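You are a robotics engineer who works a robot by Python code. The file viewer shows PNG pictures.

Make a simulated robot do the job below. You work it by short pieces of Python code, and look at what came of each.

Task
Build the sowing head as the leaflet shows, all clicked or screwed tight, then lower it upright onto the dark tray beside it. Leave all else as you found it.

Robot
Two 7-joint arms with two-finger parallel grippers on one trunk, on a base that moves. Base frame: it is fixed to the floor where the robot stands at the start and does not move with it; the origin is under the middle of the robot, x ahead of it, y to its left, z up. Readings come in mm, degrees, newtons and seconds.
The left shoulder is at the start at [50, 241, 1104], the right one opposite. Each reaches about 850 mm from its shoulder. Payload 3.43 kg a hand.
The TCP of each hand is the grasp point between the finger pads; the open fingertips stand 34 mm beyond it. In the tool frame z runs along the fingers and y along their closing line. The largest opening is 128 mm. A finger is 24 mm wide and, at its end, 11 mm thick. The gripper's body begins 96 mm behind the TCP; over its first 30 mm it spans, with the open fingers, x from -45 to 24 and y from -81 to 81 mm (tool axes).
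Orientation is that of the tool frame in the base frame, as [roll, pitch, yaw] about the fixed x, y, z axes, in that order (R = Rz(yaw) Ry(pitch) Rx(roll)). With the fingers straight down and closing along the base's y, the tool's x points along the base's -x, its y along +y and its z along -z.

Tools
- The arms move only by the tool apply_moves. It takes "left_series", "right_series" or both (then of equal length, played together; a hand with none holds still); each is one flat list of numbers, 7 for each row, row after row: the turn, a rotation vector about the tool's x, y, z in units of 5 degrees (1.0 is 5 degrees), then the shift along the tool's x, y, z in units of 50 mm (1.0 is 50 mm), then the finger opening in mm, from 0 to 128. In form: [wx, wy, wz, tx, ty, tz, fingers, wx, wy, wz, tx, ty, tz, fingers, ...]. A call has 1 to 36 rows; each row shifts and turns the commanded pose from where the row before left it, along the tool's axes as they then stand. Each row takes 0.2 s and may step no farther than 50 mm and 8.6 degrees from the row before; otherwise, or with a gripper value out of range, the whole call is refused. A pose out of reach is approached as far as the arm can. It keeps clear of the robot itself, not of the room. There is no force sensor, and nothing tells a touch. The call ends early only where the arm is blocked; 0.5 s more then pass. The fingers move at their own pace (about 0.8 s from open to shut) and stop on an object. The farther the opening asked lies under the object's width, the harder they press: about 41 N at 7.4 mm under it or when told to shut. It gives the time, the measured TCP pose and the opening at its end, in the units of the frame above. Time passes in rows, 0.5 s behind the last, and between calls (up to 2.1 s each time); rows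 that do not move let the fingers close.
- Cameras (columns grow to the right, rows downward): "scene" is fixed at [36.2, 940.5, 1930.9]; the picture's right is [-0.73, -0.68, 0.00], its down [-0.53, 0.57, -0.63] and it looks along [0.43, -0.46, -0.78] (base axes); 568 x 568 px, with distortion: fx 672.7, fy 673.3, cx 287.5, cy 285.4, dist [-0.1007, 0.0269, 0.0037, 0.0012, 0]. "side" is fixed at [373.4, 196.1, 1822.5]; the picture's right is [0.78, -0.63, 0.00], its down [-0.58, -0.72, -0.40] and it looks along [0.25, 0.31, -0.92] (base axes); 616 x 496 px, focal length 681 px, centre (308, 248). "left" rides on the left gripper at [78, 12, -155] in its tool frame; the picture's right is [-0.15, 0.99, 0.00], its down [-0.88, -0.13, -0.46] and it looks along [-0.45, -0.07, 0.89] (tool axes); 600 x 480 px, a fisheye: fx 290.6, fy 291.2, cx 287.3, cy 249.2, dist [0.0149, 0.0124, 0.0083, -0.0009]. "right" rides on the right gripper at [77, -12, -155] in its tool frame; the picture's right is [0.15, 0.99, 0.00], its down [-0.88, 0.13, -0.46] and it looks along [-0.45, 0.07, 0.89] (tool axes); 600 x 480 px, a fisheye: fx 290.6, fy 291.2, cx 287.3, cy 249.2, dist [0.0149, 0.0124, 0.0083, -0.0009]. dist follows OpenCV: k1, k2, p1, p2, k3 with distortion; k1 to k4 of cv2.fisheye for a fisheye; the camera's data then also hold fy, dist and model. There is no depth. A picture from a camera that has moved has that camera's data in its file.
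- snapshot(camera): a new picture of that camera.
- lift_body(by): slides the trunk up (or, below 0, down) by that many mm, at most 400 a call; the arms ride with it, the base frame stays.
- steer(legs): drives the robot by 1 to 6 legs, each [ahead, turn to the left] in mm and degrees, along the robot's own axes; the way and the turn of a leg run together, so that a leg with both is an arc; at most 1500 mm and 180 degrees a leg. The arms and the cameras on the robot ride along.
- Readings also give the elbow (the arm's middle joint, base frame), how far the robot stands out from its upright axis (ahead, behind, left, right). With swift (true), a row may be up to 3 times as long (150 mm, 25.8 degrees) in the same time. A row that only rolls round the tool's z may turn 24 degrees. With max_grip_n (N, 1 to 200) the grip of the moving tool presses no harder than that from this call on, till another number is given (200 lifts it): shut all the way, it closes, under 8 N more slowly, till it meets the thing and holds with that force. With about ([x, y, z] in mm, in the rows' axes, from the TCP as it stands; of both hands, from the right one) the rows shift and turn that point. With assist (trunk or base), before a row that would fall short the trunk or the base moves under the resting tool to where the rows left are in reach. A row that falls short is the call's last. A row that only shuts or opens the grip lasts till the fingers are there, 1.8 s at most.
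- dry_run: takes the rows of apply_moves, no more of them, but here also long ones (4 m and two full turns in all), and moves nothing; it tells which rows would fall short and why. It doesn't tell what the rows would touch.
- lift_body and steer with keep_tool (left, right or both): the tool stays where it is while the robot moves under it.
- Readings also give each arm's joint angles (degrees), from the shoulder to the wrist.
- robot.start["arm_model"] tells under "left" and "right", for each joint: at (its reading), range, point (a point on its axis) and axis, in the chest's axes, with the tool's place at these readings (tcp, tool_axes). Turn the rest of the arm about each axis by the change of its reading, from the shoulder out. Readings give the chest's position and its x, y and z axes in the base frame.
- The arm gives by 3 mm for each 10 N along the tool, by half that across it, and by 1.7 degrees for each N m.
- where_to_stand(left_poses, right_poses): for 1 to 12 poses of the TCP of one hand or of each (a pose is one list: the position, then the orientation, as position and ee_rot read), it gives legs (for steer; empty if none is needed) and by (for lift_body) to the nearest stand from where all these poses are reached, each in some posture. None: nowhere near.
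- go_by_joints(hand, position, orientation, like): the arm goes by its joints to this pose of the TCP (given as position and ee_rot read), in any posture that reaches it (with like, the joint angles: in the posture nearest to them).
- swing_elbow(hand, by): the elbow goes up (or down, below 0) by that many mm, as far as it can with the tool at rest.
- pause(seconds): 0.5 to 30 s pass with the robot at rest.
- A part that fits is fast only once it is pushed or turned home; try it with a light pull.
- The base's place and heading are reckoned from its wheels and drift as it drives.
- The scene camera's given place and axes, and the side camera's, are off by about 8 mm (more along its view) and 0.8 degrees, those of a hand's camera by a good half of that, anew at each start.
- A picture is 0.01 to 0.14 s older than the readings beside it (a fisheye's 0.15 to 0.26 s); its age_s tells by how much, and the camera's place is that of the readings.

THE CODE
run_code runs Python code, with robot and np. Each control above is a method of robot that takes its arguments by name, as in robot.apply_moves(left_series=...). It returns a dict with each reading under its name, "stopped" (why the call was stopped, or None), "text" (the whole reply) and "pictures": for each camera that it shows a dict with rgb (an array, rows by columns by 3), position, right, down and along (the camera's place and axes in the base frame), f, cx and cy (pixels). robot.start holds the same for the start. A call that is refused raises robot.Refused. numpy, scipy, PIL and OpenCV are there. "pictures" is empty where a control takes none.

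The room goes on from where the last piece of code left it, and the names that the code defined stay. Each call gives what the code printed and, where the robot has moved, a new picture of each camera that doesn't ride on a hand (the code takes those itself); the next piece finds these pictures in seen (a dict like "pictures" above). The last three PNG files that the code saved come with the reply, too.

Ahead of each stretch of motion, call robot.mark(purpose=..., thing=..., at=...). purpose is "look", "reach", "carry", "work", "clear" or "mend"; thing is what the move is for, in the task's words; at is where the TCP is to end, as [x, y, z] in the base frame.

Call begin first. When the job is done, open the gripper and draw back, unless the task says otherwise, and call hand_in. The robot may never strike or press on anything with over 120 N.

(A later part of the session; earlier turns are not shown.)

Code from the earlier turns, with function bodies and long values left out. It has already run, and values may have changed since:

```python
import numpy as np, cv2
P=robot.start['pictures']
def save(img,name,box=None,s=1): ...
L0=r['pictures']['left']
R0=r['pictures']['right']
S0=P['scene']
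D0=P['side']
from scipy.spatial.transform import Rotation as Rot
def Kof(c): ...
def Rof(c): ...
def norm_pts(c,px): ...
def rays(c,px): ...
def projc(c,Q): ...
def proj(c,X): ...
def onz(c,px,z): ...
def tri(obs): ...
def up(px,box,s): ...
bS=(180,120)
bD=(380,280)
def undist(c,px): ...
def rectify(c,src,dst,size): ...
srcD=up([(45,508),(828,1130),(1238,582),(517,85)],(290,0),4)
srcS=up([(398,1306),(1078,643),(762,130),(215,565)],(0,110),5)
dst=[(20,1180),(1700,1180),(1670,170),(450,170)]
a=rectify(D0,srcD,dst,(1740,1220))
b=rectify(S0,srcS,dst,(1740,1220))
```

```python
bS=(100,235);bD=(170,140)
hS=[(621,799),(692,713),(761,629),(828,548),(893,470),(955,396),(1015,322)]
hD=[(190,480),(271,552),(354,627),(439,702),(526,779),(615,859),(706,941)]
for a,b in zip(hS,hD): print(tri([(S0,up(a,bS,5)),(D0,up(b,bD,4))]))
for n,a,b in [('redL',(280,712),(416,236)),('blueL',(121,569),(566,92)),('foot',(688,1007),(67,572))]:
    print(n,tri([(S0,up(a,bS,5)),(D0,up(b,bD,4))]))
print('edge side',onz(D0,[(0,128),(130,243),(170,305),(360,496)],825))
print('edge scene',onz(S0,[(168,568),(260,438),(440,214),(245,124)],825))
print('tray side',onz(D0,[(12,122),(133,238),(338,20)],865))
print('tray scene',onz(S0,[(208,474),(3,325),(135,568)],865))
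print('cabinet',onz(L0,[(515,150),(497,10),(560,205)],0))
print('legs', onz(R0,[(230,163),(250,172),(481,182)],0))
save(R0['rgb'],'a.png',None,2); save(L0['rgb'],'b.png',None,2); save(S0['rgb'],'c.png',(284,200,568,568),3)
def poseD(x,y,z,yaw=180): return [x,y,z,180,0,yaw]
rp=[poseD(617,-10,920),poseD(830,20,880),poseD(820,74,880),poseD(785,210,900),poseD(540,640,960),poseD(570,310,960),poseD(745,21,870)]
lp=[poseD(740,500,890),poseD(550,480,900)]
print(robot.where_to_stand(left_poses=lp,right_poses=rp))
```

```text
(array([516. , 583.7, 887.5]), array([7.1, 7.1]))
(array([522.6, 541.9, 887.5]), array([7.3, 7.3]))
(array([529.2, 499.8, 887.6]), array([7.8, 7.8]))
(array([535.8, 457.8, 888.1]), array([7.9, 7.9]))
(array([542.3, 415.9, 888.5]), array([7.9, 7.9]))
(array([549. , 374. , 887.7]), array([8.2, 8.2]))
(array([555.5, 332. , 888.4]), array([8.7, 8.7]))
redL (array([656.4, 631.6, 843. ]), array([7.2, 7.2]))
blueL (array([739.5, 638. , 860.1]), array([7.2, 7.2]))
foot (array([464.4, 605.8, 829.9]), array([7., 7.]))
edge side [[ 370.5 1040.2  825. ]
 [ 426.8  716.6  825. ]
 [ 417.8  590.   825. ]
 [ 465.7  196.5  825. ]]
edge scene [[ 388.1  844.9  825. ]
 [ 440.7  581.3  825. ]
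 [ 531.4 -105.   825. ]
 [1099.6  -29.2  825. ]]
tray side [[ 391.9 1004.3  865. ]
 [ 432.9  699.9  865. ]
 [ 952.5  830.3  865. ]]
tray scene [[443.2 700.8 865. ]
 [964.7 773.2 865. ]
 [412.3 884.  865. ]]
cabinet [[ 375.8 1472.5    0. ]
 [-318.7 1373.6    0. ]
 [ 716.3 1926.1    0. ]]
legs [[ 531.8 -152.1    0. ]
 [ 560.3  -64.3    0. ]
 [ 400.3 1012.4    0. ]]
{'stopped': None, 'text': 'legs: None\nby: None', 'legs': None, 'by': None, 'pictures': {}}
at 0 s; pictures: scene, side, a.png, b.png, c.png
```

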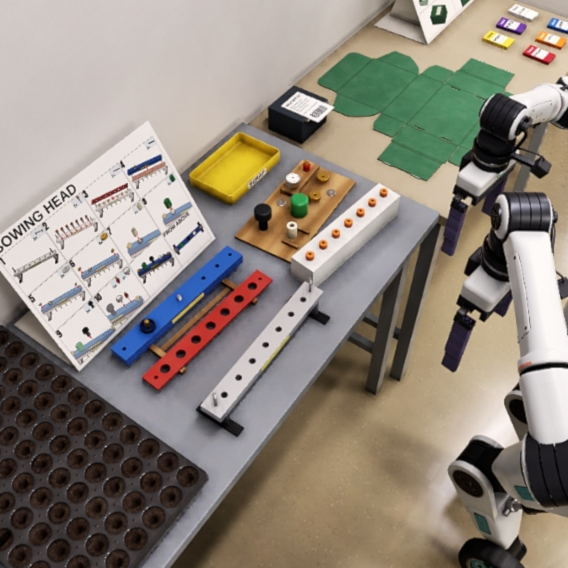

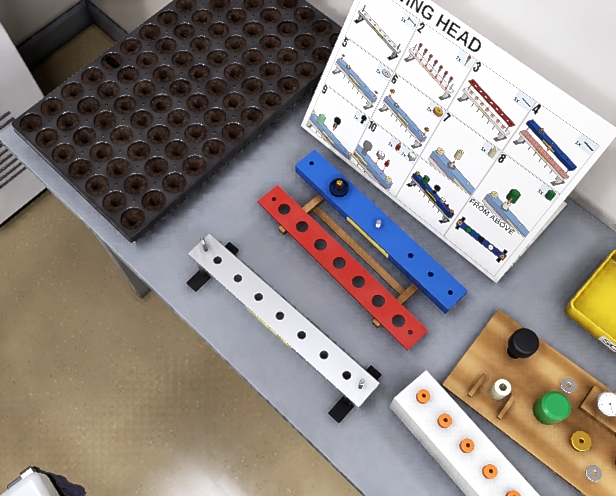

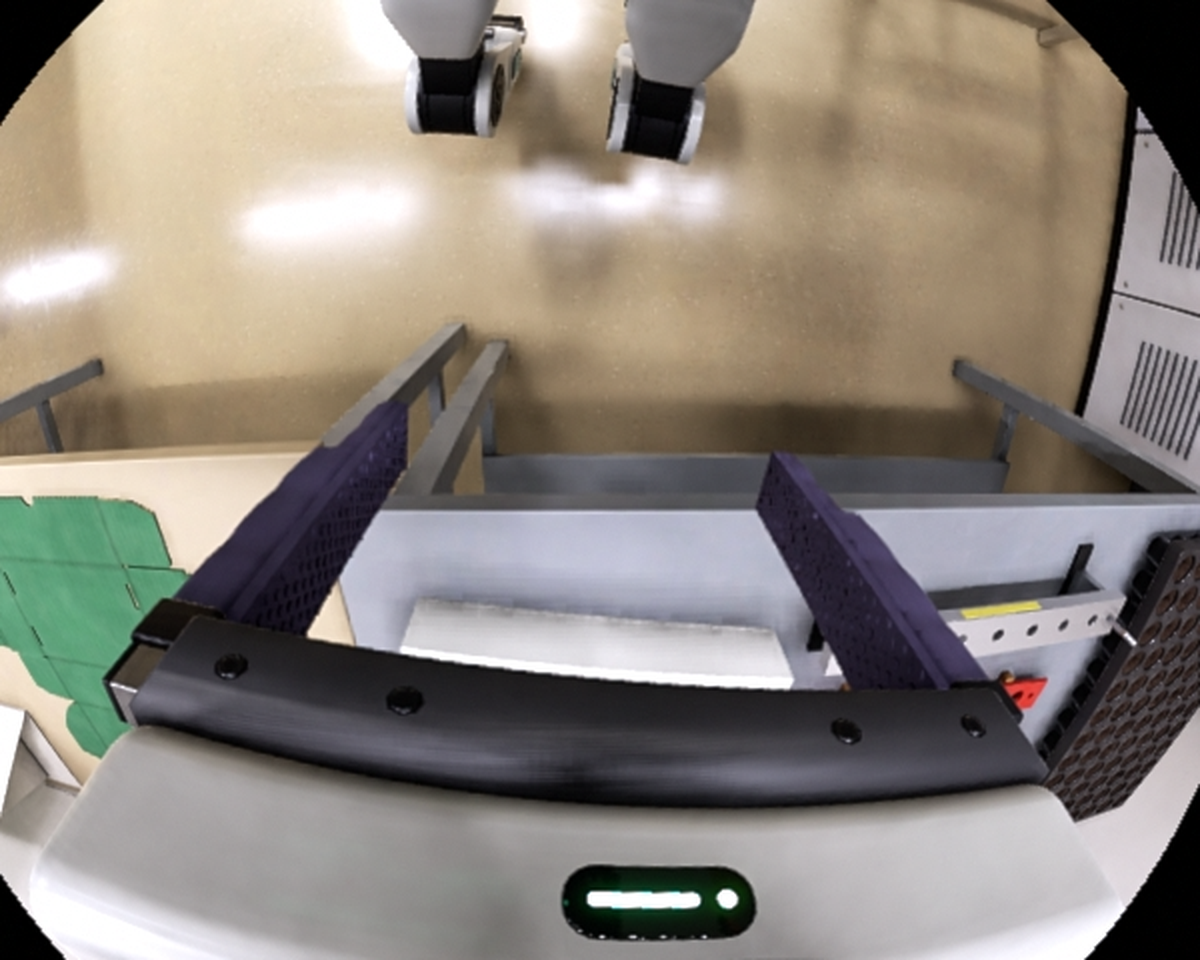

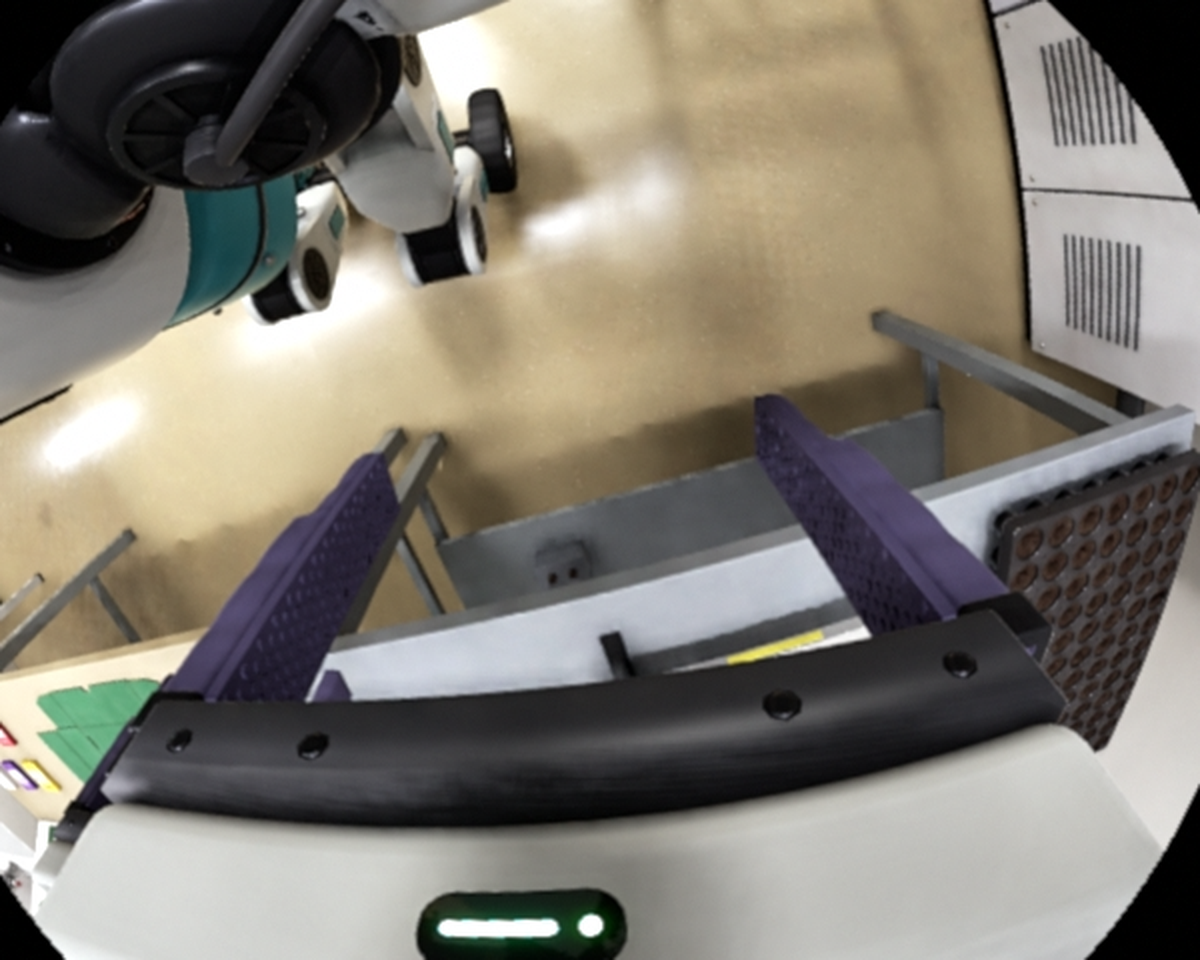

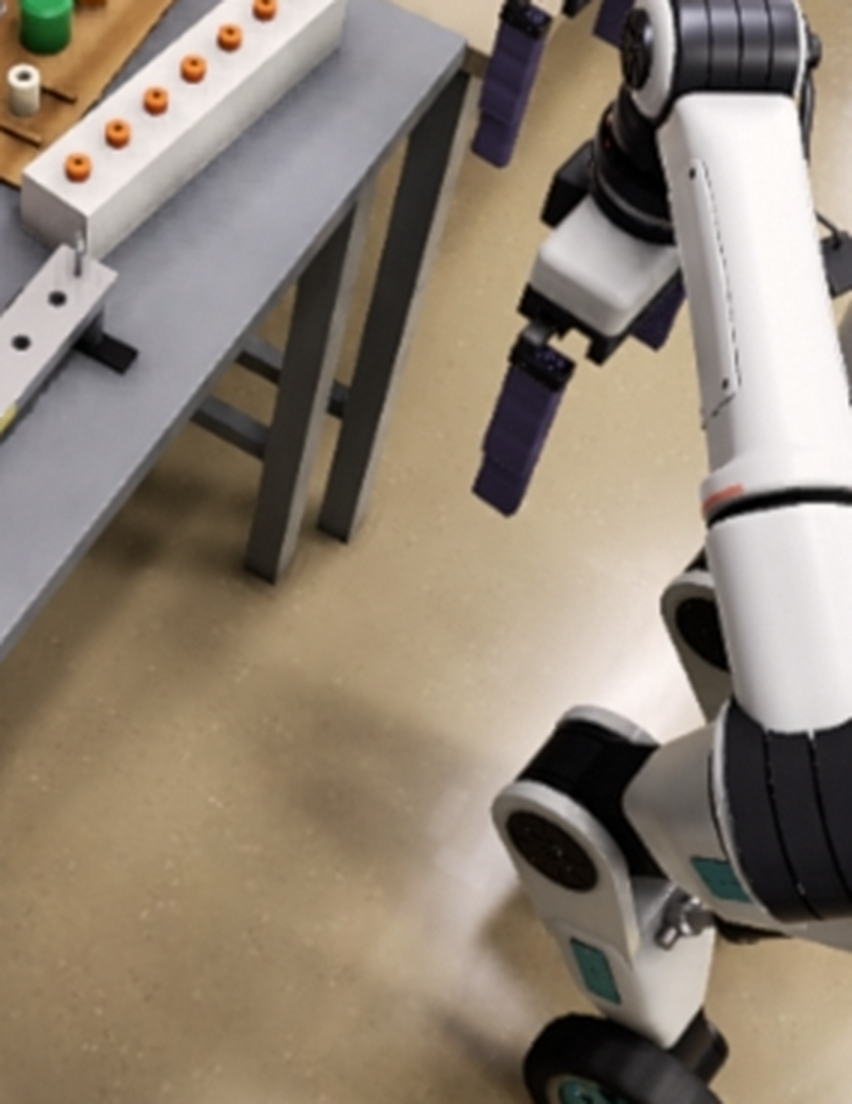

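```python
AM=robot.start['arm_model']
def rodr(a,t):
    K=np.array([[0,-a[2],a[1]],[a[2],0,-a[0]],[-a[1],a[0],0]]); return np.eye(3)+np.sin(t)*K+(1-np.cos(t))*K@K
ARM={}
for h in ('left','right'):
    m=AM[h]; ax=np.array(m['axis']); ax/=np.linalg.norm(ax,axis=1)[:,None]
    ARM[h]=dict(at=np.array(m['at']),rg=np.array(m['range']),p=np.array(m['point']),ax=ax,tcp=np.array(m['tcp']),R=np.array(m['tool_axes']).T)
def fk(h,q,jac=False):
    A=ARM[h]; R=np.eye(3); t=np.zeros(3); ps=[];as_=[]
    for i in range(7):
        ps.append(R@A['p'][i]+t); as_.append(R@A['ax'][i])
        Ri=rodr(A['ax'][i],np.radians(q[i]-A['at'][i])); ti=A['p'][i]-Ri@A['p'][i]
        t=R@ti+t; R=R@Ri
    p=R@A['tcp']+t; Rt=R@A['R']
    if jac:
        ps=np.array(ps);as_=np.array(as_)
        J=np.r_[np.cross(as_,p-ps).T,as_.T*200]*np.pi/180
        return p,Rt,J,ps
    return p,Rt
def ik(h,p,Rt,q0,it=60,margin=2):
    A=ARM[h]; q=np.array(q0,float); lo=A['rg'][:,0]+margin; hi=A['rg'][:,1]-margin
    for _ in range(it):
        pp,RR,J,ps=fk(h,q,True)
        e=np.r_[p-pp,Rot.from_matrix(Rt@RR.T).as_rotvec()*200]
        if np.linalg.norm(e)<0.3: return q,True
        free=np.ones(7)
        for k in range(3):
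            Jf=J*free; dq=Jf.T@np.linalg.solve(Jf@Jf.T+0.05*np.eye(6),e)
            bad=((q<=lo+1e-6)&(dq<0))|((q>=hi-1e-6)&(dq>0))
            if not bad.any(): break
            free[bad]=0
        dq*=min(1,15/np.abs(dq).max().clip(1e-9))
        q=np.clip(q+dq,lo,hi)
    return q,False
def Rdown(yaw): # yaw 0 = start orientation (camera on robot side)
    return Rot.from_euler('xyz',[180,0,180+yaw],degrees=True).as_matrix()
for h in ARM:
    p=ARM[h]['p']; print(h,np.linalg.norm(p[3]-p[1]),np.linalg.norm(p[5]-p[3]),np.linalg.norm(p[5]-ARM[h]['tcp']))
seeds=[ARM['right']['at'],[40,30,-20,80,-30,60,-40],[20,90,-20,90,30,90,0],[90,20,-80,60,-80,100,-80],[60,60,-90,60,-60,100,-80]]
for dz in (-340,-280,-220,-160):
    print('tcp z rel chest',dz)
    for x in range(700,150,-50):
        s=''
        for y in range(400,-701,-50):
            ok=any(ik('right',np.array([x,y,dz]),Rdown(0),q,40)[1] for q in seeds[:3])
            s+='#' if ok else '.'
        print(x,s)
```

```text
left 310.7093336222779 300.6952776483195 236.0
right 310.61316778269395 300.72241353115004 236.00021186431167
tcp z rel chest -340
700 .......................
650 ............#..........
600 ........########.......
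550 .......##########......
500 ......############.....
450 .....#############.....
400 .....##############....
350 .....##############....
300 .....##############....
250 .....#######...####....
200 .....#####......###....
tcp z rel chest -280
700 .......................
650 ...........###.........
600 ........########.......
550 .......##########......
500 ......############.....
450 .....##############....
400 .....##############....
350 .....##############....
300 .....##############....
250 .....######.....###....
200 .....#####.......#.....
tcp z rel chest -220
700 .......................
650 ...........###.........
600 ........########.......
550 .......##########......
500 ......############.....
450 .....##############....
400 .....##############....
350 .....##############....
300 .....##############....
250 .....######.....###....
200 .....#####.......#....#
tcp z rel chest -160
700 .......................
650 ...........###.........
600 ........########.......
550 .......##########......
500 ......############.....
450 .....##############....
400 .....##############....
350 .....##############....
300 .....##############....
250 .....######....####..##
200 .....#####.......#...##
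at 0 s; pictures: none, as the robot has not moved
```

```python
def rpy2R(e): return Rot.from_euler('xyz',e,degrees=True).as_matrix()
def rows_from(p0,R0,poses):
    out=[];p=np.array(p0,float);R=R0
    for (p1,R1,g) in poses:
        w=Rot.from_matrix(R.T@R1).as_rotvec(degrees=True)/5; t=R.T@(np.array(p1)-p)/50
        out+= [*map(float,w),*map(float,t),float(g)]; p=np.array(p1,float);R=R1
    return out
st=robot.start
uc,vc=270,385
for name,(u,v,z) in dict(stud=(598,525,960),studlow=(598,525,930),n1=(598,500,1000),valve=(821,-94,890),valveup=(821,-94,980),knob=(808,90,900),n7=(612,-100,930),studR=(598,220,950),blue=(815,368,880)).items():
    p=np.array([u-uc,v-vc,z])
    r=robot.dry_run(right_series=rows_from(st['right_position'],rpy2R(st['right_ee_rot']),[((p[0],p[1],1039),Rdown(0),60),(p,Rdown(0),60)]))
    print(name,p,r['text'])
print(robot.where_to_stand(right_poses=rp)['text'])
print(robot.where_to_stand(right_poses=rp[:4])['text'])
print(robot.where_to_stand(right_poses=rp[4:6])['text'])
```

```text
stud [328 140 960] every row is in reach
studlow [328 140 930] every row is in reach
n1 [ 328  115 1000] every row is in reach
valve [ 551 -479  890] right hand would fall short: row 1, 2 (row 1: joint 7 at its end (1 is at the shoulder); short by 36.0 mm and 0.0 degrees; another posture of the arm reaches the last pose; with assist the robot looks for a place from which the rows are in reach)
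valveup [ 551 -479  980] right hand would fall short: row 1, 2 (row 1: joint 7 at its end (1 is at the shoulder); short by 36.0 mm and 0.0 degrees; another posture of the arm reaches the last pose; with assist the robot looks for a place from which the rows are in reach)
knob [ 538 -295  900] every row is in reach
n7 [ 342 -485  930] every row is in reach
studR [ 328 -165  950] every row is in reach
blue [545 -17 880] every row is in reach
legs: [[0.0, 59.0], [437.3, 0.0], [0.0, -29.0]]
by: 0.0
legs: [[0.0, 36.9], [375.0, 0.0], [0.0, -36.9]]
by: 0.0
legs: [[0.0, 66.8], [571.2, 0.0], [0.0, -66.8]]
by: 0.0
at 0 s; pictures: scene, side
```

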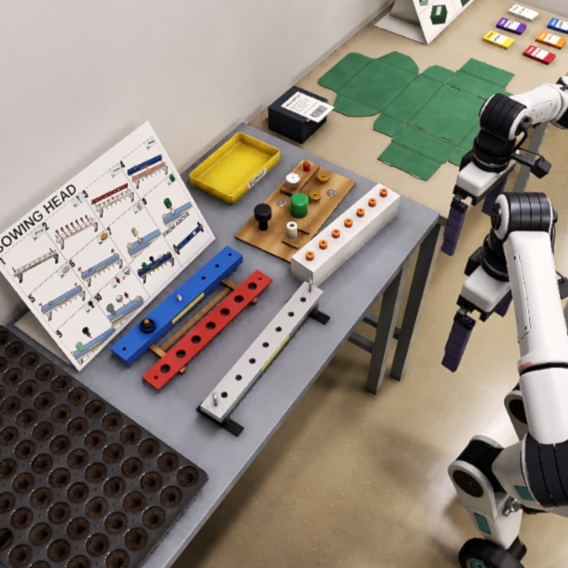

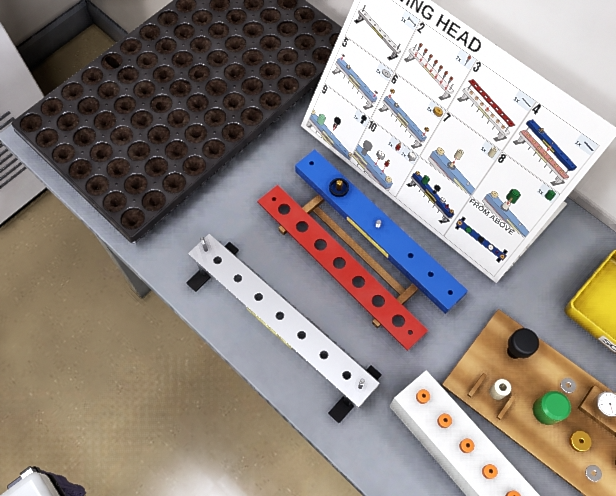

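```python
print('back-left thing',onz(R0,[(521,20),(480,2)],0))
print('left knee',tri([(R0,(327,80)),(L0,(222,141))]),'right knee',tri([(R0,(225,66)),(L0,(140,160))]))
print('shelf',tri([(R0,(242,228)),(L0,(220,272))]),tri([(R0,(503,231)),(L0,(471,204))]))
print('top row at table height',onz(R0,[(280,0)],830))
print('foot',tri([(R0,(542,272)),(S0,up((703,987),(100,235),5))]))
print('edge R', onz(R0,[(200,255),(300,254),(370,254),(500,253)],825))
# postures for trunk heights
def best_posture(h,p,R):
    out=[]
    rng=np.random.default_rng(0)
    for k in range(25):
        q0=ARM[h]['at']+rng.normal(0,35,7); q0=np.clip(q0,ARM[h]['rg'][:,0]+3,ARM[h]['rg'][:,1]-3)
        q,ok=ik(h,p,R,q0,60)
        if ok:
            m=np.min(np.minimum(q-ARM[h]['rg'][:,0],ARM[h]['rg'][:,1]-q)[:6]); out.append((m,q))
    out.sort(key=lambda a:-a[0]); return out[0] if out else None
for lift in (0,80):
  for name,(u,v,z) in dict(stud=(598,525,960),n1=(598,500,1020),valve=(821,-94,890),valveup=(821,-94,990),n7=(612,-100,930),studR=(598,220,950)).items():
    print(lift,name,best_posture('right',np.array([u-275,v-395,z-1102-lift]),Rdown(-90)))
```

```text
back-left thing [[-424.7 1029.4    0. ]
 [-407.5  789.8    0. ]]
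left knee (array([189.8, 133.4, 450.7]), array([6.8, 6.8])) right knee (array([ 187.8, -114.7,  472. ]), array([9.2, 9.2]))
shelf (array([709.8, -49. , 244.6]), array([0.3, 0.3])) (array([ 549.5, 1027.2,  246.3]), array([0.6, 0.6]))
top row at table height [[151.4  23.7 830. ]]
foot (array([464.2, 598.6, 824.5]), array([10.1, 10.1]))
edge R [[504.7 -47.1 825. ]
 [481.3  99.4 825. ]
 [466.4 202.5 825. ]
 [429.9 447.4 825. ]]
0 stud (np.float64(13.492833826207002), array([107.5,  -9.5, -88.6,  86.9, -72.7,  89.4,   6.6]))
0 n1 (np.float64(18.249695790675677), array([119.9,  -4.8, -90.4,  87.9, -60.1,  88.3,   2.1]))
0 valve (np.float64(29.58561066792535), array([ 104.7,   53.2, -113.1,   57.1,  -76.5,   85.4,  -88.3]))
0 valveup (np.float64(20.45652048859668), array([ 117.9,   48.4, -120.7,   50.9,  -70.3,   94.5,  -91.6]))
0 n7 (np.float64(20.5657907366559), array([ 136.5,   -2.4,  121.9,  108.7,   46.1,   56.5, -168.5]))
0 studR (np.float64(13.779059275280474), array([102.7,  50.2, -85.2, 130.2, -74.3,  95.7,  -8.8]))
80 stud (np.float64(13.31654039700871), array([ 92.4,  -9.7, -89.6,  89.6, -87.6,  90. ,   9.3]))
80 n1 (np.float64(18.084992449720424), array([104.5,  -4.9, -89.4,  93.5, -75.7,  88.5,   8.3]))
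80 valve (np.float64(34.836543450067595), array([  89.1,   53.7, -100.8,   56.1,  -84. ,   80.2,  -88. ]))
80 valveup (np.float64(27.140713111063633), array([ 106.7,   52.9, -112.7,   56.6,  -76.6,   87.9,  -88.5]))
80 n7 (np.float64(34.15247864043441), array([ 34.1,  98. , -42.3, 109.8, -86.4,  80.3, -75.4]))
80 studR (np.float64(11.178060351031348), array([ 91.2,  50.9, -90.4, 132.8, -89.1,  89.8,  -8.1]))
at 0 s; pictures: none, as the robot has not moved
```

```python
save(R0['rgb'],'a.png',(400,0,600,160),6)
save(L0['rgb'],'b.png',(230,0,600,200),4)
print(onz(L0,[(260,0),(300,0),(350,0),(400,0),(450,0),(490,0)],0))
print(onz(R0,[(80,0),(150,0),(280,0),(400,0),(450,0),(470,0),(520,18),(530,12)],0))
```

```text
[[-364.4  283.     0. ]
 [-338.5  442.7    0. ]
 [-321.3  647.3    0. ]
 [-320.4  866.7    0. ]
 [-336.7 1112.4    0. ]
 [-363.5 1337.8    0. ]]
[[-186.6 -936.4    0. ]
 [-146.8 -574.4    0. ]
 [-160.2  -41.3    0. ]
 [-271.9  424.4    0. ]
 [-354.3  642.9    0. ]
 [-394.8  738.4    0. ]
 [-431.6 1021.7    0. ]
 [-489.9 1076.8    0. ]]
at 0 s; pictures: a.png, b.png
```

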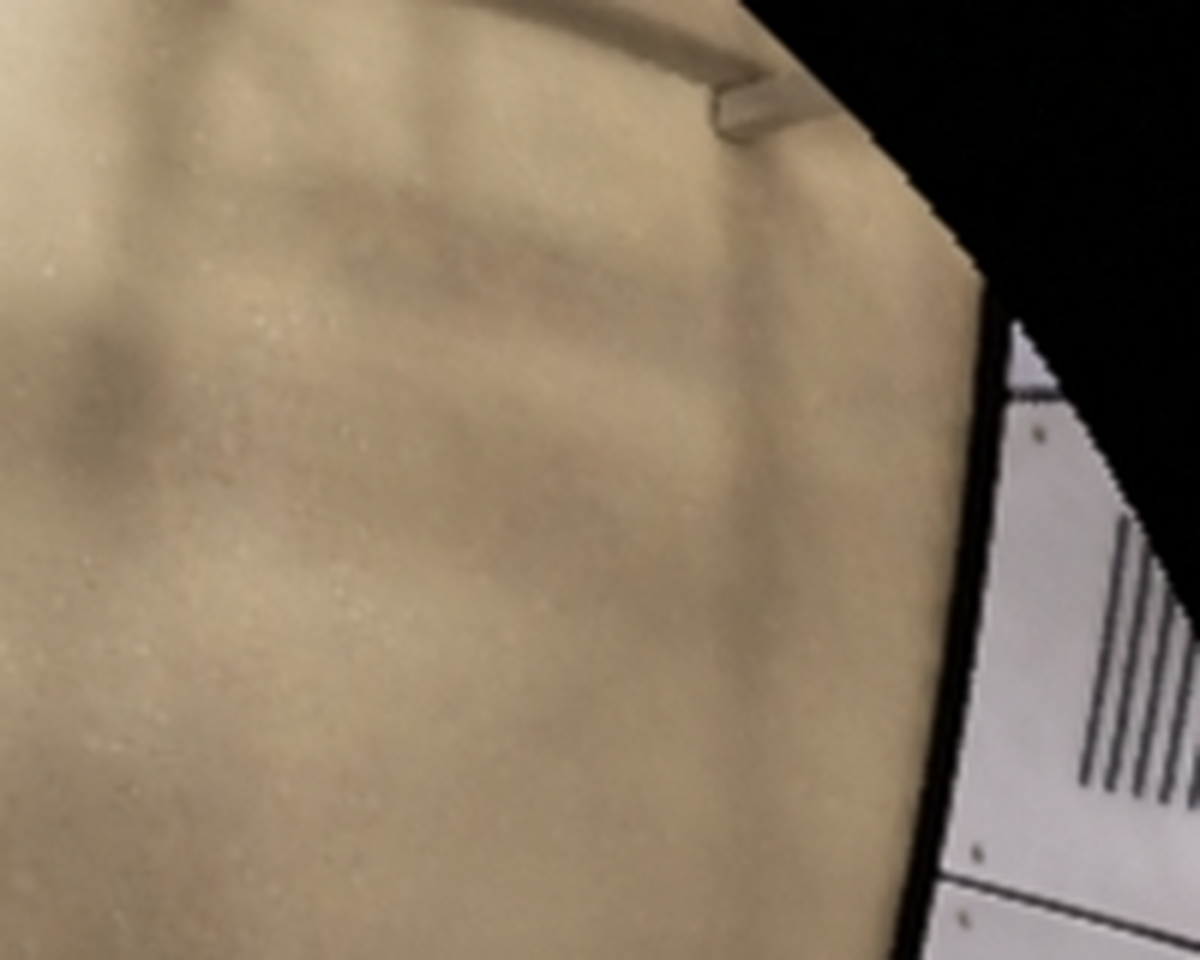

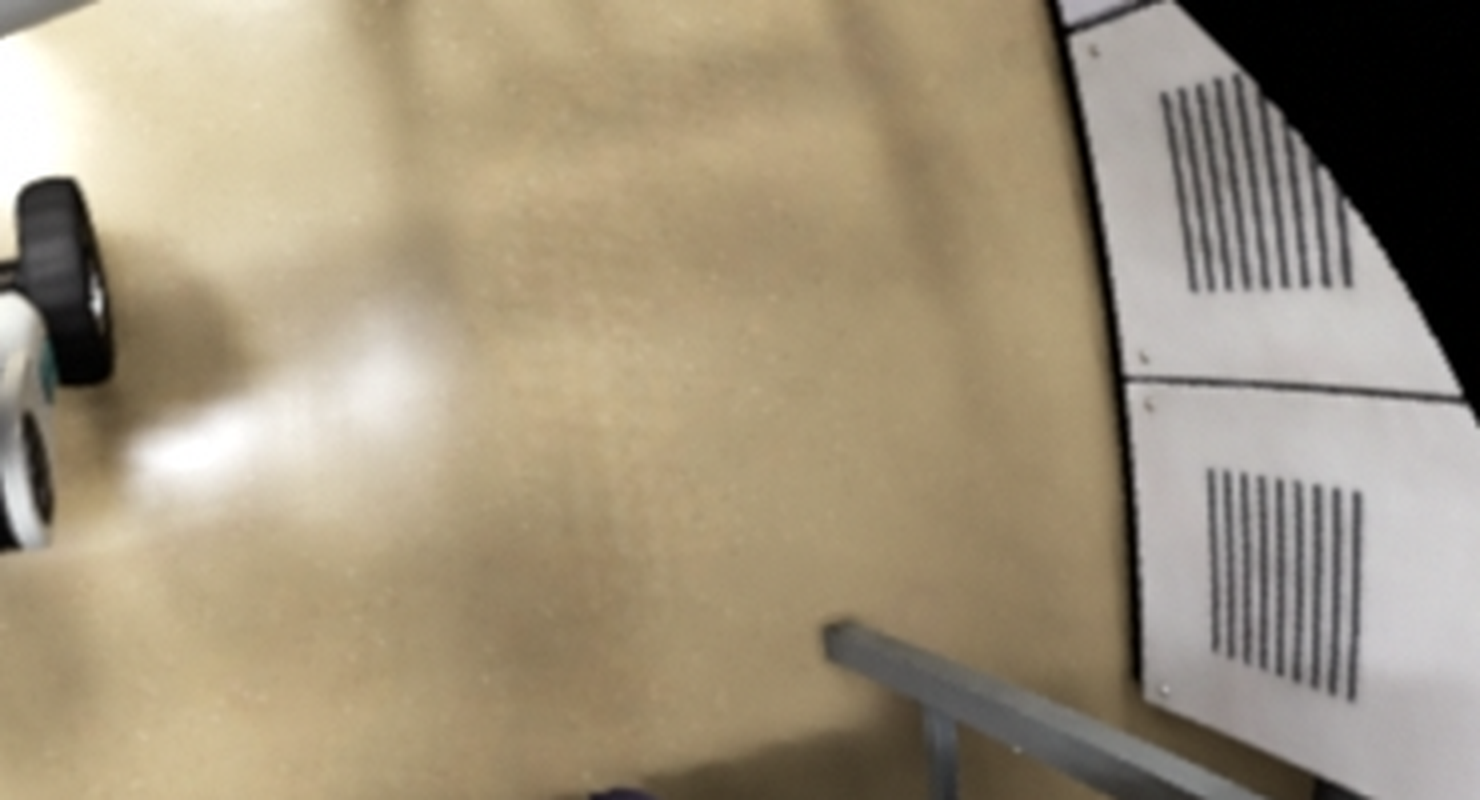

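```python
from scipy.spatial.transform import Slerp
CMD={h:[np.array(st[h+'_position'],float),rpy2R(st[h+'_ee_rot']),128.] for h in ('left','right')}
CMD['left'][1]=Rdown(0); CMD['right'][1]=Rdown(0)
LAST={'r':st}
LOG=[]
def ang(Ra,Rb): return np.degrees(np.linalg.norm(Rot.from_matrix(Ra.T@Rb).as_rotvec()))
def plan(start,wps,v=45,w=8,blend=0.8,ease=True):
    """wps: (p,R,g[,vmax]) ; returns dense row poses along a rounded path"""
    pts=[(np.array(start[0],float),start[1],start[2])]; S=[0.]
    for wp in wps:
        p,R,g=wp[:3]; vv=wp[3] if len(wp)>3 else v
        p=pts[-1][0] if p is None else np.array(p,float); R=pts[-1][1] if R is None else R; g=pts[-1][2] if g is None else g
        c=max(np.linalg.norm(p-pts[-1][0])/vv,ang(pts[-1][1],R)/w,1e-3)
        pts.append((p,R,g)); S.append(S[-1]+c)
    S=np.array(S); T=S[-1]
    b=blend if ease else 0
    n=max(1,int(np.ceil(T+b*1.0-1e-6)))
    sl=Slerp(S,Rot.from_matrix([q[1] for q in pts])); Pm=np.array([q[0] for q in pts]); G=np.array([q[2] for q in pts])
    out=[]
    for i in range(1,n+1):
        t=(T+b)*i/n
        ss=np.clip(t-np.linspace(0,b,9),0,T)
        p=np.array([np.interp(ss,S,Pm[:,k]).mean() for k in range(3)])
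        out.append((p,sl(ss).mean().as_matrix(),float(np.interp(ss,S,G).mean())))
    out[-1]=pts[-1]
    return out
def meas(h,r=None):
    r=r or LAST['r']; return np.array(r[h+'_position'],float),rpy2R(r[h+'_ee_rot'])
def yawof(R): return (np.degrees(np.arctan2(-R[1,0],-R[0,0])))
def report(h,r):
    p,R=meas(h,r); e=p-CMD[h][0]; er=Rot.from_matrix(R@CMD[h][1].T).as_rotvec(degrees=True)
    print(f"{h} t={r['clock']:.1f} p={p} err={e} rerr={np.round(er,2).tolist()} g={r[h+'_gripper_width']} q={np.round(r[h+'_joint angles']).astype(int).tolist()}", 'STOP '+str(r['stopped']) if r['stopped'] else '')
def play(seqs,quiet=False,**kw):
    n=max(len(s) for s in seqs.values())
    for h in seqs: seqs[h]=list(seqs[h])+[seqs[h][-1]]*(n-len(seqs[h]))
    for i in range(0,n,36):
        a={h+'_series':rows_from(CMD[h][0],CMD[h][1],s[i:i+36]) for h,s in seqs.items()}
        r=robot.apply_moves(**a,**kw); LAST['r']=r
        for h,s in seqs.items():
            q=s[min(i+36,n)-1]; CMD[h]=[np.array(q[0],float),q[1],q[2]]
            LOG.append((h,CMD[h][0].copy(),CMD[h][1].copy(),*meas(h,r),r['clock']))
        if r['stopped']:
            print(r['text'])
            for h in seqs: CMD[h][0],CMD[h][1]=meas(h,r)
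            raise RuntimeError('stopped: '+str(r['stopped']))
    if not quiet:
        for h in seqs: report(h,r)
    return r
def go(h,wps,v=45,w=8,blend=0.8,hold=0,quiet=False,**kw):
    s=plan(CMD[h],wps,v,w,blend); s+= [s[-1]]*hold
    return play({h:s},quiet=quiet,**kw)
def dry(h,wps,v=45,w=8):
    s=plan(CMD[h],wps,v,w)[:36]
    return robot.dry_run(**{h+'_series':rows_from(CMD[h][0],CMD[h][1],s)})['text']
robot.mark(purpose='reach',thing='sowing head parts on the bench',at=[575,300,1080])
r=robot.lift_body(by=80); print(r['text']); LAST['r']=r
for h in CMD: CMD[h][0]=CMD[h][0]+[0,0,r['chest position'][2]-st['chest position'][2]]
print(dry('left',[((400,290,1080),Rdown(75),128)]))
```

```text
clock: 1.5
left_position: [211.9, 307.7, 1182.8]
left_ee_rot: [180.0, 0.0, 180.0]
left_gripper_width: 128.2
left_joint angles: [22.6, 118.6, 23.5, 130.3, -37.3, 103.3, -132.9]
left_elbow: [7.7, 508.2, 1334.7]
right_position: [367.9, 63.1, 1120.2]
right_ee_rot: [180.0, 0.2, 179.9]
right_gripper_width: 127.9
right_joint angles: [99.7, -1.3, -68.7, 86.4, -81.1, 111.4, -88.7]
right_elbow: [354.4, -215.9, 1243.1]
trunk travel left (down, up): [-355.0, 46.0]
robot x, y, heading: [0.5, 1.0, 0.3]
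stands out: [420.0, 280.0, 583.0, 297.0]
chest position: [0.2, 0.7, 1183.8]
chest axes: [[1.0, 0.0, -0.0002], [0.0, 1.0, -0.0001], [0.0002, 0.0001, 1.0]]
every row is in reach
at 2 s; pictures: scene, side
```

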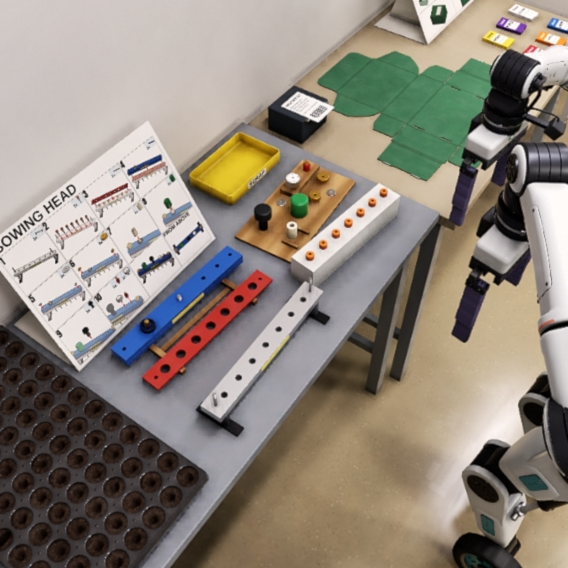

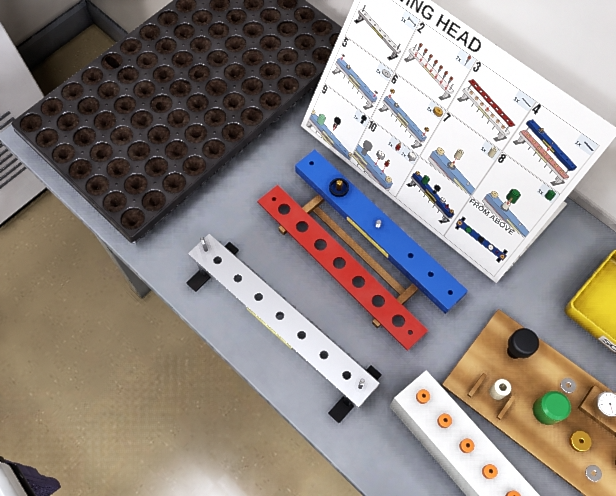

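```python
def postures(h,p,R,n=40,seed=0):
    rng=np.random.default_rng(seed); out=[]
    for k in range(n):
        q0=np.clip(np.array([70,60,-40,100,-40,90,-60])+rng.normal(0,40,7),ARM[h]['rg'][:,0]+3,ARM[h]['rg'][:,1]-3)
        q,ok=ik(h,p,R,q0,60)
        if ok: out.append((fk(h,q,True)[3][3],q))
    return out
o=postures('left',np.array([430,380,1080-1183]),Rdown(45))
o.sort(key=lambda a:a[0][1])
for e,q in o: print(e,q)
```

```text
[147.6 461.9 195.7] [ -21.5  133.5   17.3   99.2  -51.1   75.5 -115.8]
[147.9 471.4 184.2] [ -22.8  130.8   20.9   99.2  -53.9   77.9 -113.9]
[148.  471.8 183.6] [ -22.9  130.6   21.1   99.2  -54.1   78.1 -113.8]
[156.7 504.9 124.7] [ 144.6   60.7 -136.8   99.2  -66.2   90.  -107. ]
[162.5 513.1  99.4] [ -44.2  115.8   55.8   99.2  -70.6   95.1 -104.9]
[165.1 515.4  89.7] [ 131.8   65.3 -118.8   99.2  -72.3   97.1 -104.3]
[165.6 515.7  88. ] [ 131.    65.4 -117.8   99.2  -72.5   97.5 -104.2]
[190.7 517.8  14. ] [  92.8   66.4  -69.1   99.2  -84.8  113.  -101. ]
[190.7 517.8  14. ] [  92.8   66.4  -69.1   99.2  -84.8  113.  -101. ]
[190.7 517.8  14. ] [  92.8   66.4  -69.1   99.2  -84.8  113.  -101. ]
[190.6 517.8  14.2] [  92.9   66.4  -69.2   99.2  -84.8  113.  -101. ]
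[190.6 517.8  14.2] [  92.9   66.4  -69.2   99.2  -84.8  113.  -101. ]
[190.6 517.8  14.2] [  92.9   66.4  -69.1   99.2   95.2 -113.    79.1]
[190.6 517.8  14.3] [  93.    66.4  -69.3   99.2  -84.8  112.9 -101. ]
[190.6 517.8  14.4] [  93.    66.4  -69.3   99.2  -84.7  112.9 -101. ]
[190.4 517.9  14.9] [  93.3   66.5  -69.6   99.2  -84.7  112.8 -101. ]
[190.1 518.   15.6] [  93.6   66.5  -70.1   99.2  -84.5  112.7 -101. ]
[189.1 518.3  17.8] [  94.7   66.7  -71.5   99.2  -84.2  112.2 -101. ]
[170.1 518.4  72.3] [ 123.6   66.7 -108.2   99.2  -75.1  100.7 -103.2]
[188.7 518.5  19.1] [  95.4   66.8  -72.4   99.2  -83.9  111.9 -101.1]
[170.4 518.5  71.3] [ 123.1   66.8 -107.6   99.2  -75.3  100.9 -103.2]
[170.3 518.5  71.3] [ 123.2   66.8 -107.6   99.2  -75.3  100.9 -103.2]
[188.4 518.6  19.7] [  95.7   66.8  -72.8   99.2  -83.8  111.8 -101.1]
[188.  518.7  20.8] [  96.3   66.9  -73.5   99.2  -83.6  111.5 -101.1]
[187.8 518.8  21.2] [  96.5   66.9  -73.8   99.2  -83.6  111.4 -101.1]
[186.5 519.1  24.6] [  98.2   67.1  -76.    99.2  -83.   110.7 -101.2]
[185.1 519.5  28.4] [ 100.3   67.3  -78.6   99.2  -82.4  109.9 -101.3]
[185.1 519.5  28.1] [ 100.1   67.3  -78.4   99.2  -82.4  109.9 -101.3]
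[173.6 519.5  61.2] [ 118.    67.3 -101.    99.2  -77.   103.  -102.6]
[184.6 519.6  29.4] [ 100.8   67.3  -79.3   99.2  -82.2  109.7 -101.3]
[184.2 519.6  30.6] [ 101.5   67.3  -80.1   99.2  -82.   109.4 -101.4]
[184.2 519.7  30.8] [ 101.6   67.3  -80.2   99.2  -82.   109.4 -101.4]
[174.2 519.7  59.3] [ 117.    67.4  -99.7   99.2  -77.3  103.4 -102.5]
[183.2 519.8  33.2] [ 102.8   67.4  -81.8   99.2  -81.6  108.9 -101.5]
[175.  519.8  56.7] [ 115.6   67.4  -98.    99.2  -77.7  103.9 -102.4]
[180.9 520.1  39.6] [ 106.3   67.6  -86.3   99.2  -80.5  107.5 -101.7]
[180.9 520.1  39.7] [ 106.4   67.6  -86.3   99.2  -80.5  107.5 -101.7]
[177.5 520.1  49.4] [ 111.7   67.6  -93.    99.2  -78.9  105.4 -102.1]
at 2 s; pictures: none, as the robot has not moved
```

```python
def Rax(a,d): return Rot.from_euler(a,d,degrees=True).as_matrix()
for pitch,yw,p in [(55,45,(470,400,1060)),(65,45,(470,400,1080)),(55,90,(470,420,1060))]:
    Rt=Rax('z',12)@Rax('y',-pitch)@Rdown(yw)
    o=postures('left',np.array(p)-[0,0,1183],Rt,30)
    o.sort(key=lambda a:a[0][1]); print(pitch,yw)
    for e,q in o[::5]: print(e,q)
```

```text
55 45
[ 152.9  378.2 -259.1] [  17.8   25.    20.3  137.2   22.6 -104.3   55.2]
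[ 52.1 537.2  94.2] [  10.5  108.3  -15.9  137.2 -139.    51.1  -51.9]
[ 48.7 549.5  37.8] [  29.3   98.1  -29.6  137.2 -137.    58.7  -62.2]
[ 49.  550.6  27.1] [  37.9   96.3  -37.2  137.2 -136.9   60.2  -64. ]
[ 49.5 551.7   8.3] [  69.8   94.   -67.5  137.2 -136.7   62.7  -67.1]
[ 49.6 551.8   4.4] [  80.    93.8  -77.3  137.2 -136.6   63.2  -67.7]
65 45
[ 147.   332.5 -280.7] [  15.6   15.6   25.1  141.3 -162.    95.9 -133.7]
[  81.5  454.7 -223.4] [   3.2   42.3   19.5  141.3 -152.7   84.3 -106.4]
[ 34.6 546.  -58. ] [ 149.2  102.8 -145.   141.3 -150.    65.2  -71.3]
[ 34.5 549.   38.9] [  41.2   99.9  -45.4  141.3 -153.6   56.1  -52.1]
[ 33.1 550.9  16.7] [  64.5   97.5  -66.8  141.3 -152.4   58.1  -56.7]
[ 32.5 551.3  -3. ] [  94.2   96.9  -94.7  141.3 -151.5   59.9  -60.7]
55 90
[ 157.9  369.1 -261.8] [  18.7   22.8   25.   135.2 -156.8  104.4  -85.6]
[ 112.4  441.9 -228.8] [  10.7   39.    21.1  135.2 -147.1   95.8  -69.4]
[  49.6  534.9 -101.1] [ -10.6   69.8   23.8  135.2 -136.4   74.6  -42.9]
[ 33.7 548.   45.4] [  38.2  100.8  -39.7  135.2 -135.6   53.9  -19.6]
[ 33.8 551.2  11.2] [  73.7   97.   -71.7  135.2 -135.    58.6  -25.3]
[ 34.6 551.4  -6.7] [ 102.5   96.7  -98.8  135.2 -134.8   61.1  -28.2]
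at 2 s; pictures: none, as the robot has not moved
```

```python
Rt=Rax('z',10)@Rax('y',-68)@Rdown(90); pt=np.array([500,390,1090.])
q,ok=ik('left',pt-[0,0,1183],Rt,[18,15,25,135,-160,95,-85]); print(q,ok,fk('left',q,True)[3][3])
r=robot.go_by_joints(hand='left',position=pt.tolist(),orientation=Rot.from_matrix(Rt).as_euler('xyz',degrees=True).tolist(),like=q.tolist())
print(r['text']); LAST['r']=r; CMD['left']=[pt,Rt,128.]
```

```text
[  16.6   18.6   20.3  137.3 -162.    89.5  -85.5] True [ 151.4  346.5 -274.1]
clock: 4.5
left_position: [498.9, 389.4, 1090.6]
left_ee_rot: [-111.7, 0.0, -80.1]
left_gripper_width: 128.2
left_joint angles: [-5.0, 73.6, 11.1, 137.3, -153.1, 64.8, -30.9]
left_elbow: [63.8, 540.1, 1098.3]
right_position: [368.0, 63.4, 1119.5]
right_ee_rot: [180.0, 0.2, 179.9]
right_gripper_width: 127.9
right_joint angles: [99.8, -1.4, -68.6, 86.3, -81.0, 111.5, -88.7]
right_elbow: [354.4, -215.9, 1243.1]
trunk travel left (down, up): [-355.0, 46.0]
robot x, y, heading: [0.5, 1.0, 0.3]
stands out: [561.0, 280.0, 611.0, 297.0]
chest position: [-0.5, 0.9, 1182.9]
chest axes: [[1.0, 0.0, 0.0], [0.0, 1.0, 0.0], [0.0, 0.0, 1.0]]
at 5 s; pictures: scene, side
```

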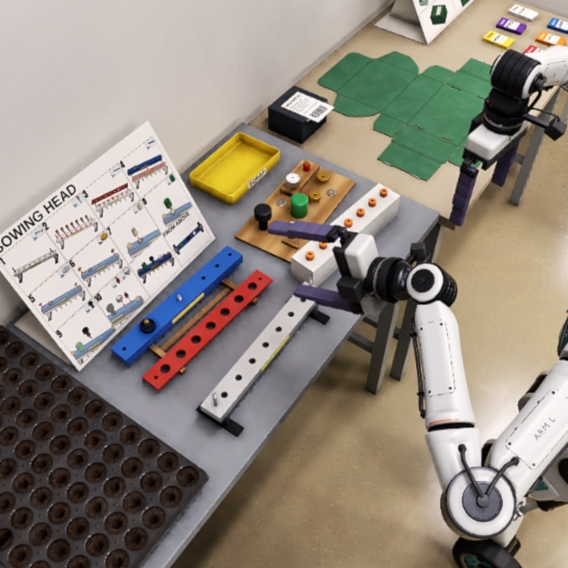

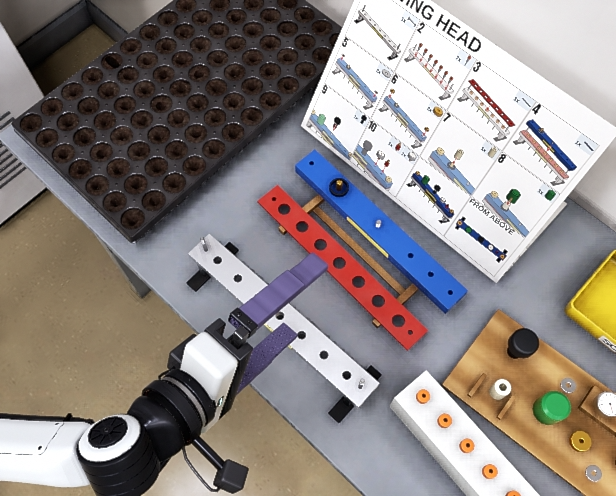

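```python
r=robot.swing_elbow(hand='left',by=-180); print(r['text']); LAST['r']=r
L1=robot.snapshot(camera='left')['pictures']['left']; save(L1['rgb'],'a.png',None,2)
```

```text
clock: 6.2
left_position: [499.0, 389.2, 1090.7]
left_ee_rot: [-111.6, 0.1, -80.2]
left_gripper_width: 128.2
left_joint angles: [13.0, 27.6, 17.8, 137.3, -158.6, 85.8, -76.6]
left_elbow: [129.6, 388.8, 918.3]
right_position: [368.2, 63.2, 1119.7]
right_ee_rot: [180.0, 0.2, 179.9]
right_gripper_width: 127.9
right_joint angles: [99.8, -1.4, -68.6, 86.3, -81.0, 111.5, -88.7]
right_elbow: [354.4, -215.9, 1243.1]
trunk travel left (down, up): [-355.0, 46.0]
robot x, y, heading: [0.5, 1.0, 0.3]
stands out: [561.0, 280.0, 454.0, 297.0]
chest position: [-0.3, 0.7, 1183.1]
chest axes: [[1.0, 0.0, -0.0002], [0.0, 1.0, 0.0003], [0.0002, -0.0003, 1.0]]
at 6 s; pictures: scene, side, a.png
```

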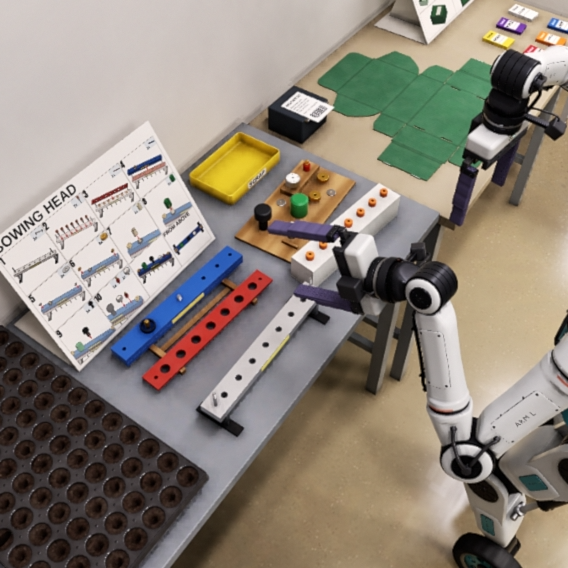

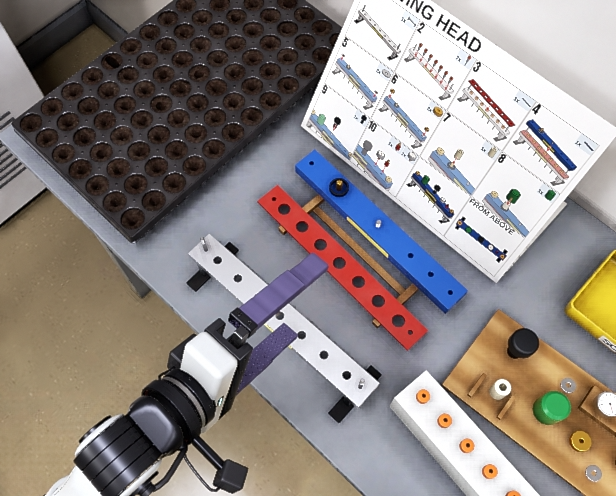

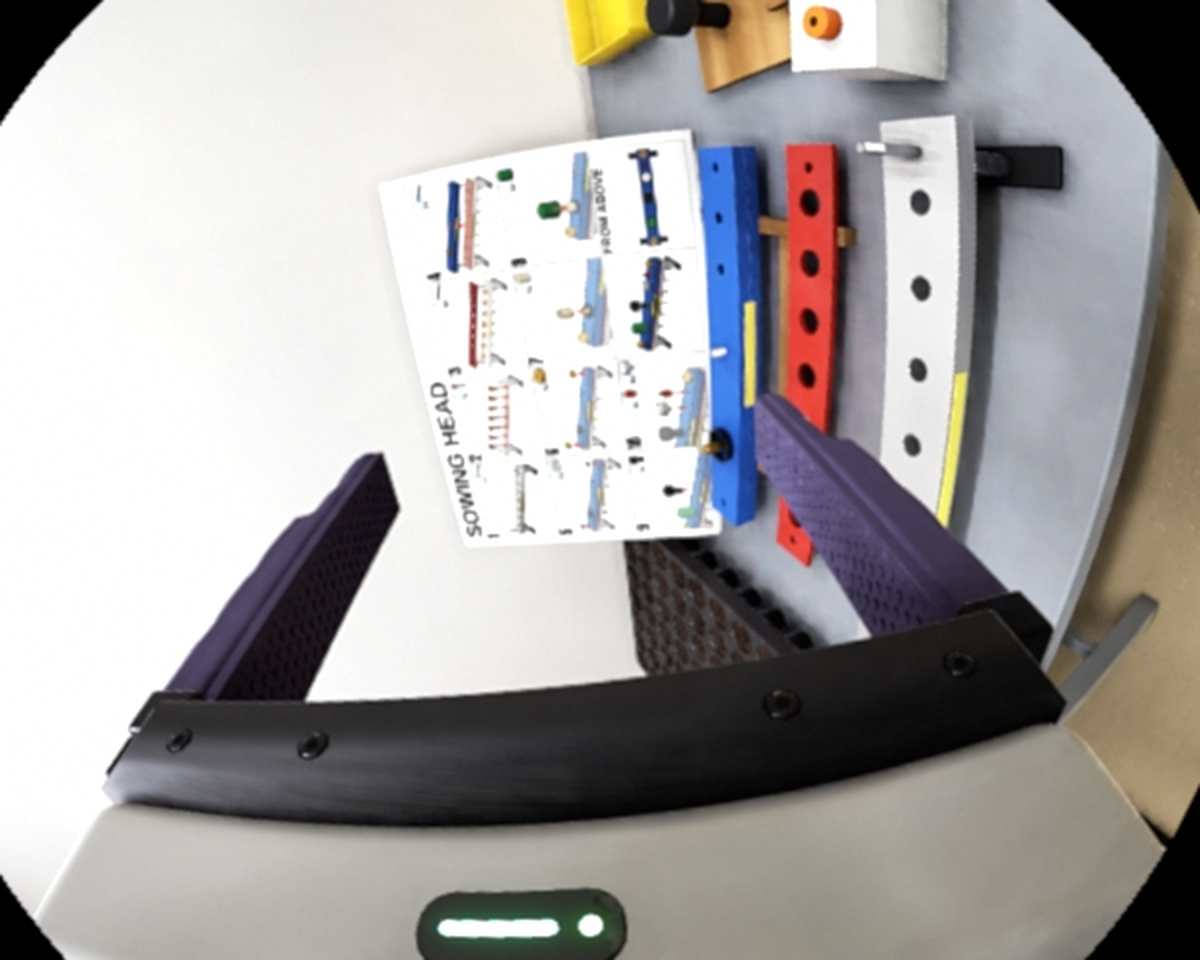

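```python
Rpre=robot.snapshot(camera='right')['pictures']['right']
r=robot.steer(legs=[[150,58]]); print(r['text']); LAST['r']=r
R1=robot.snapshot(camera='right')['pictures']['right']; L2=robot.snapshot(camera='left')['pictures']['left']
save(R1['rgb'],'a.png',None,2); save(L2['rgb'],'b.png',None,1)
```

```text
clock: 9.3
left_position: [53.7, 701.5, 1089.6]
left_ee_rot: [-112.1, 0.0, -21.2]
left_gripper_width: 128.2
left_joint angles: [13.2, 27.9, 17.2, 137.3, -159.0, 86.3, -75.8]
left_elbow: [-140.6, 386.1, 924.6]
right_position: [262.2, 418.2, 1120.0]
right_ee_rot: [-180.0, 0.1, -121.4]
right_gripper_width: 127.9
right_joint angles: [99.8, -1.5, -68.6, 86.3, -81.0, 111.5, -88.7]
right_elbow: [490.9, 258.5, 1242.5]
trunk travel left (down, up): [-354.0, 47.0]
robot x, y, heading: [128.1, 75.2, 58.4]
stands out: [561.0, 280.0, 456.0, 297.0]
chest position: [125.8, 70.8, 1182.8]
chest axes: [[0.5215, 0.8533, 0.0002], [-0.8533, 0.5215, 0.0002], [0.0, -0.0003, 1.0]]
at 9 s; pictures: scene, side, a.png, b.png
```

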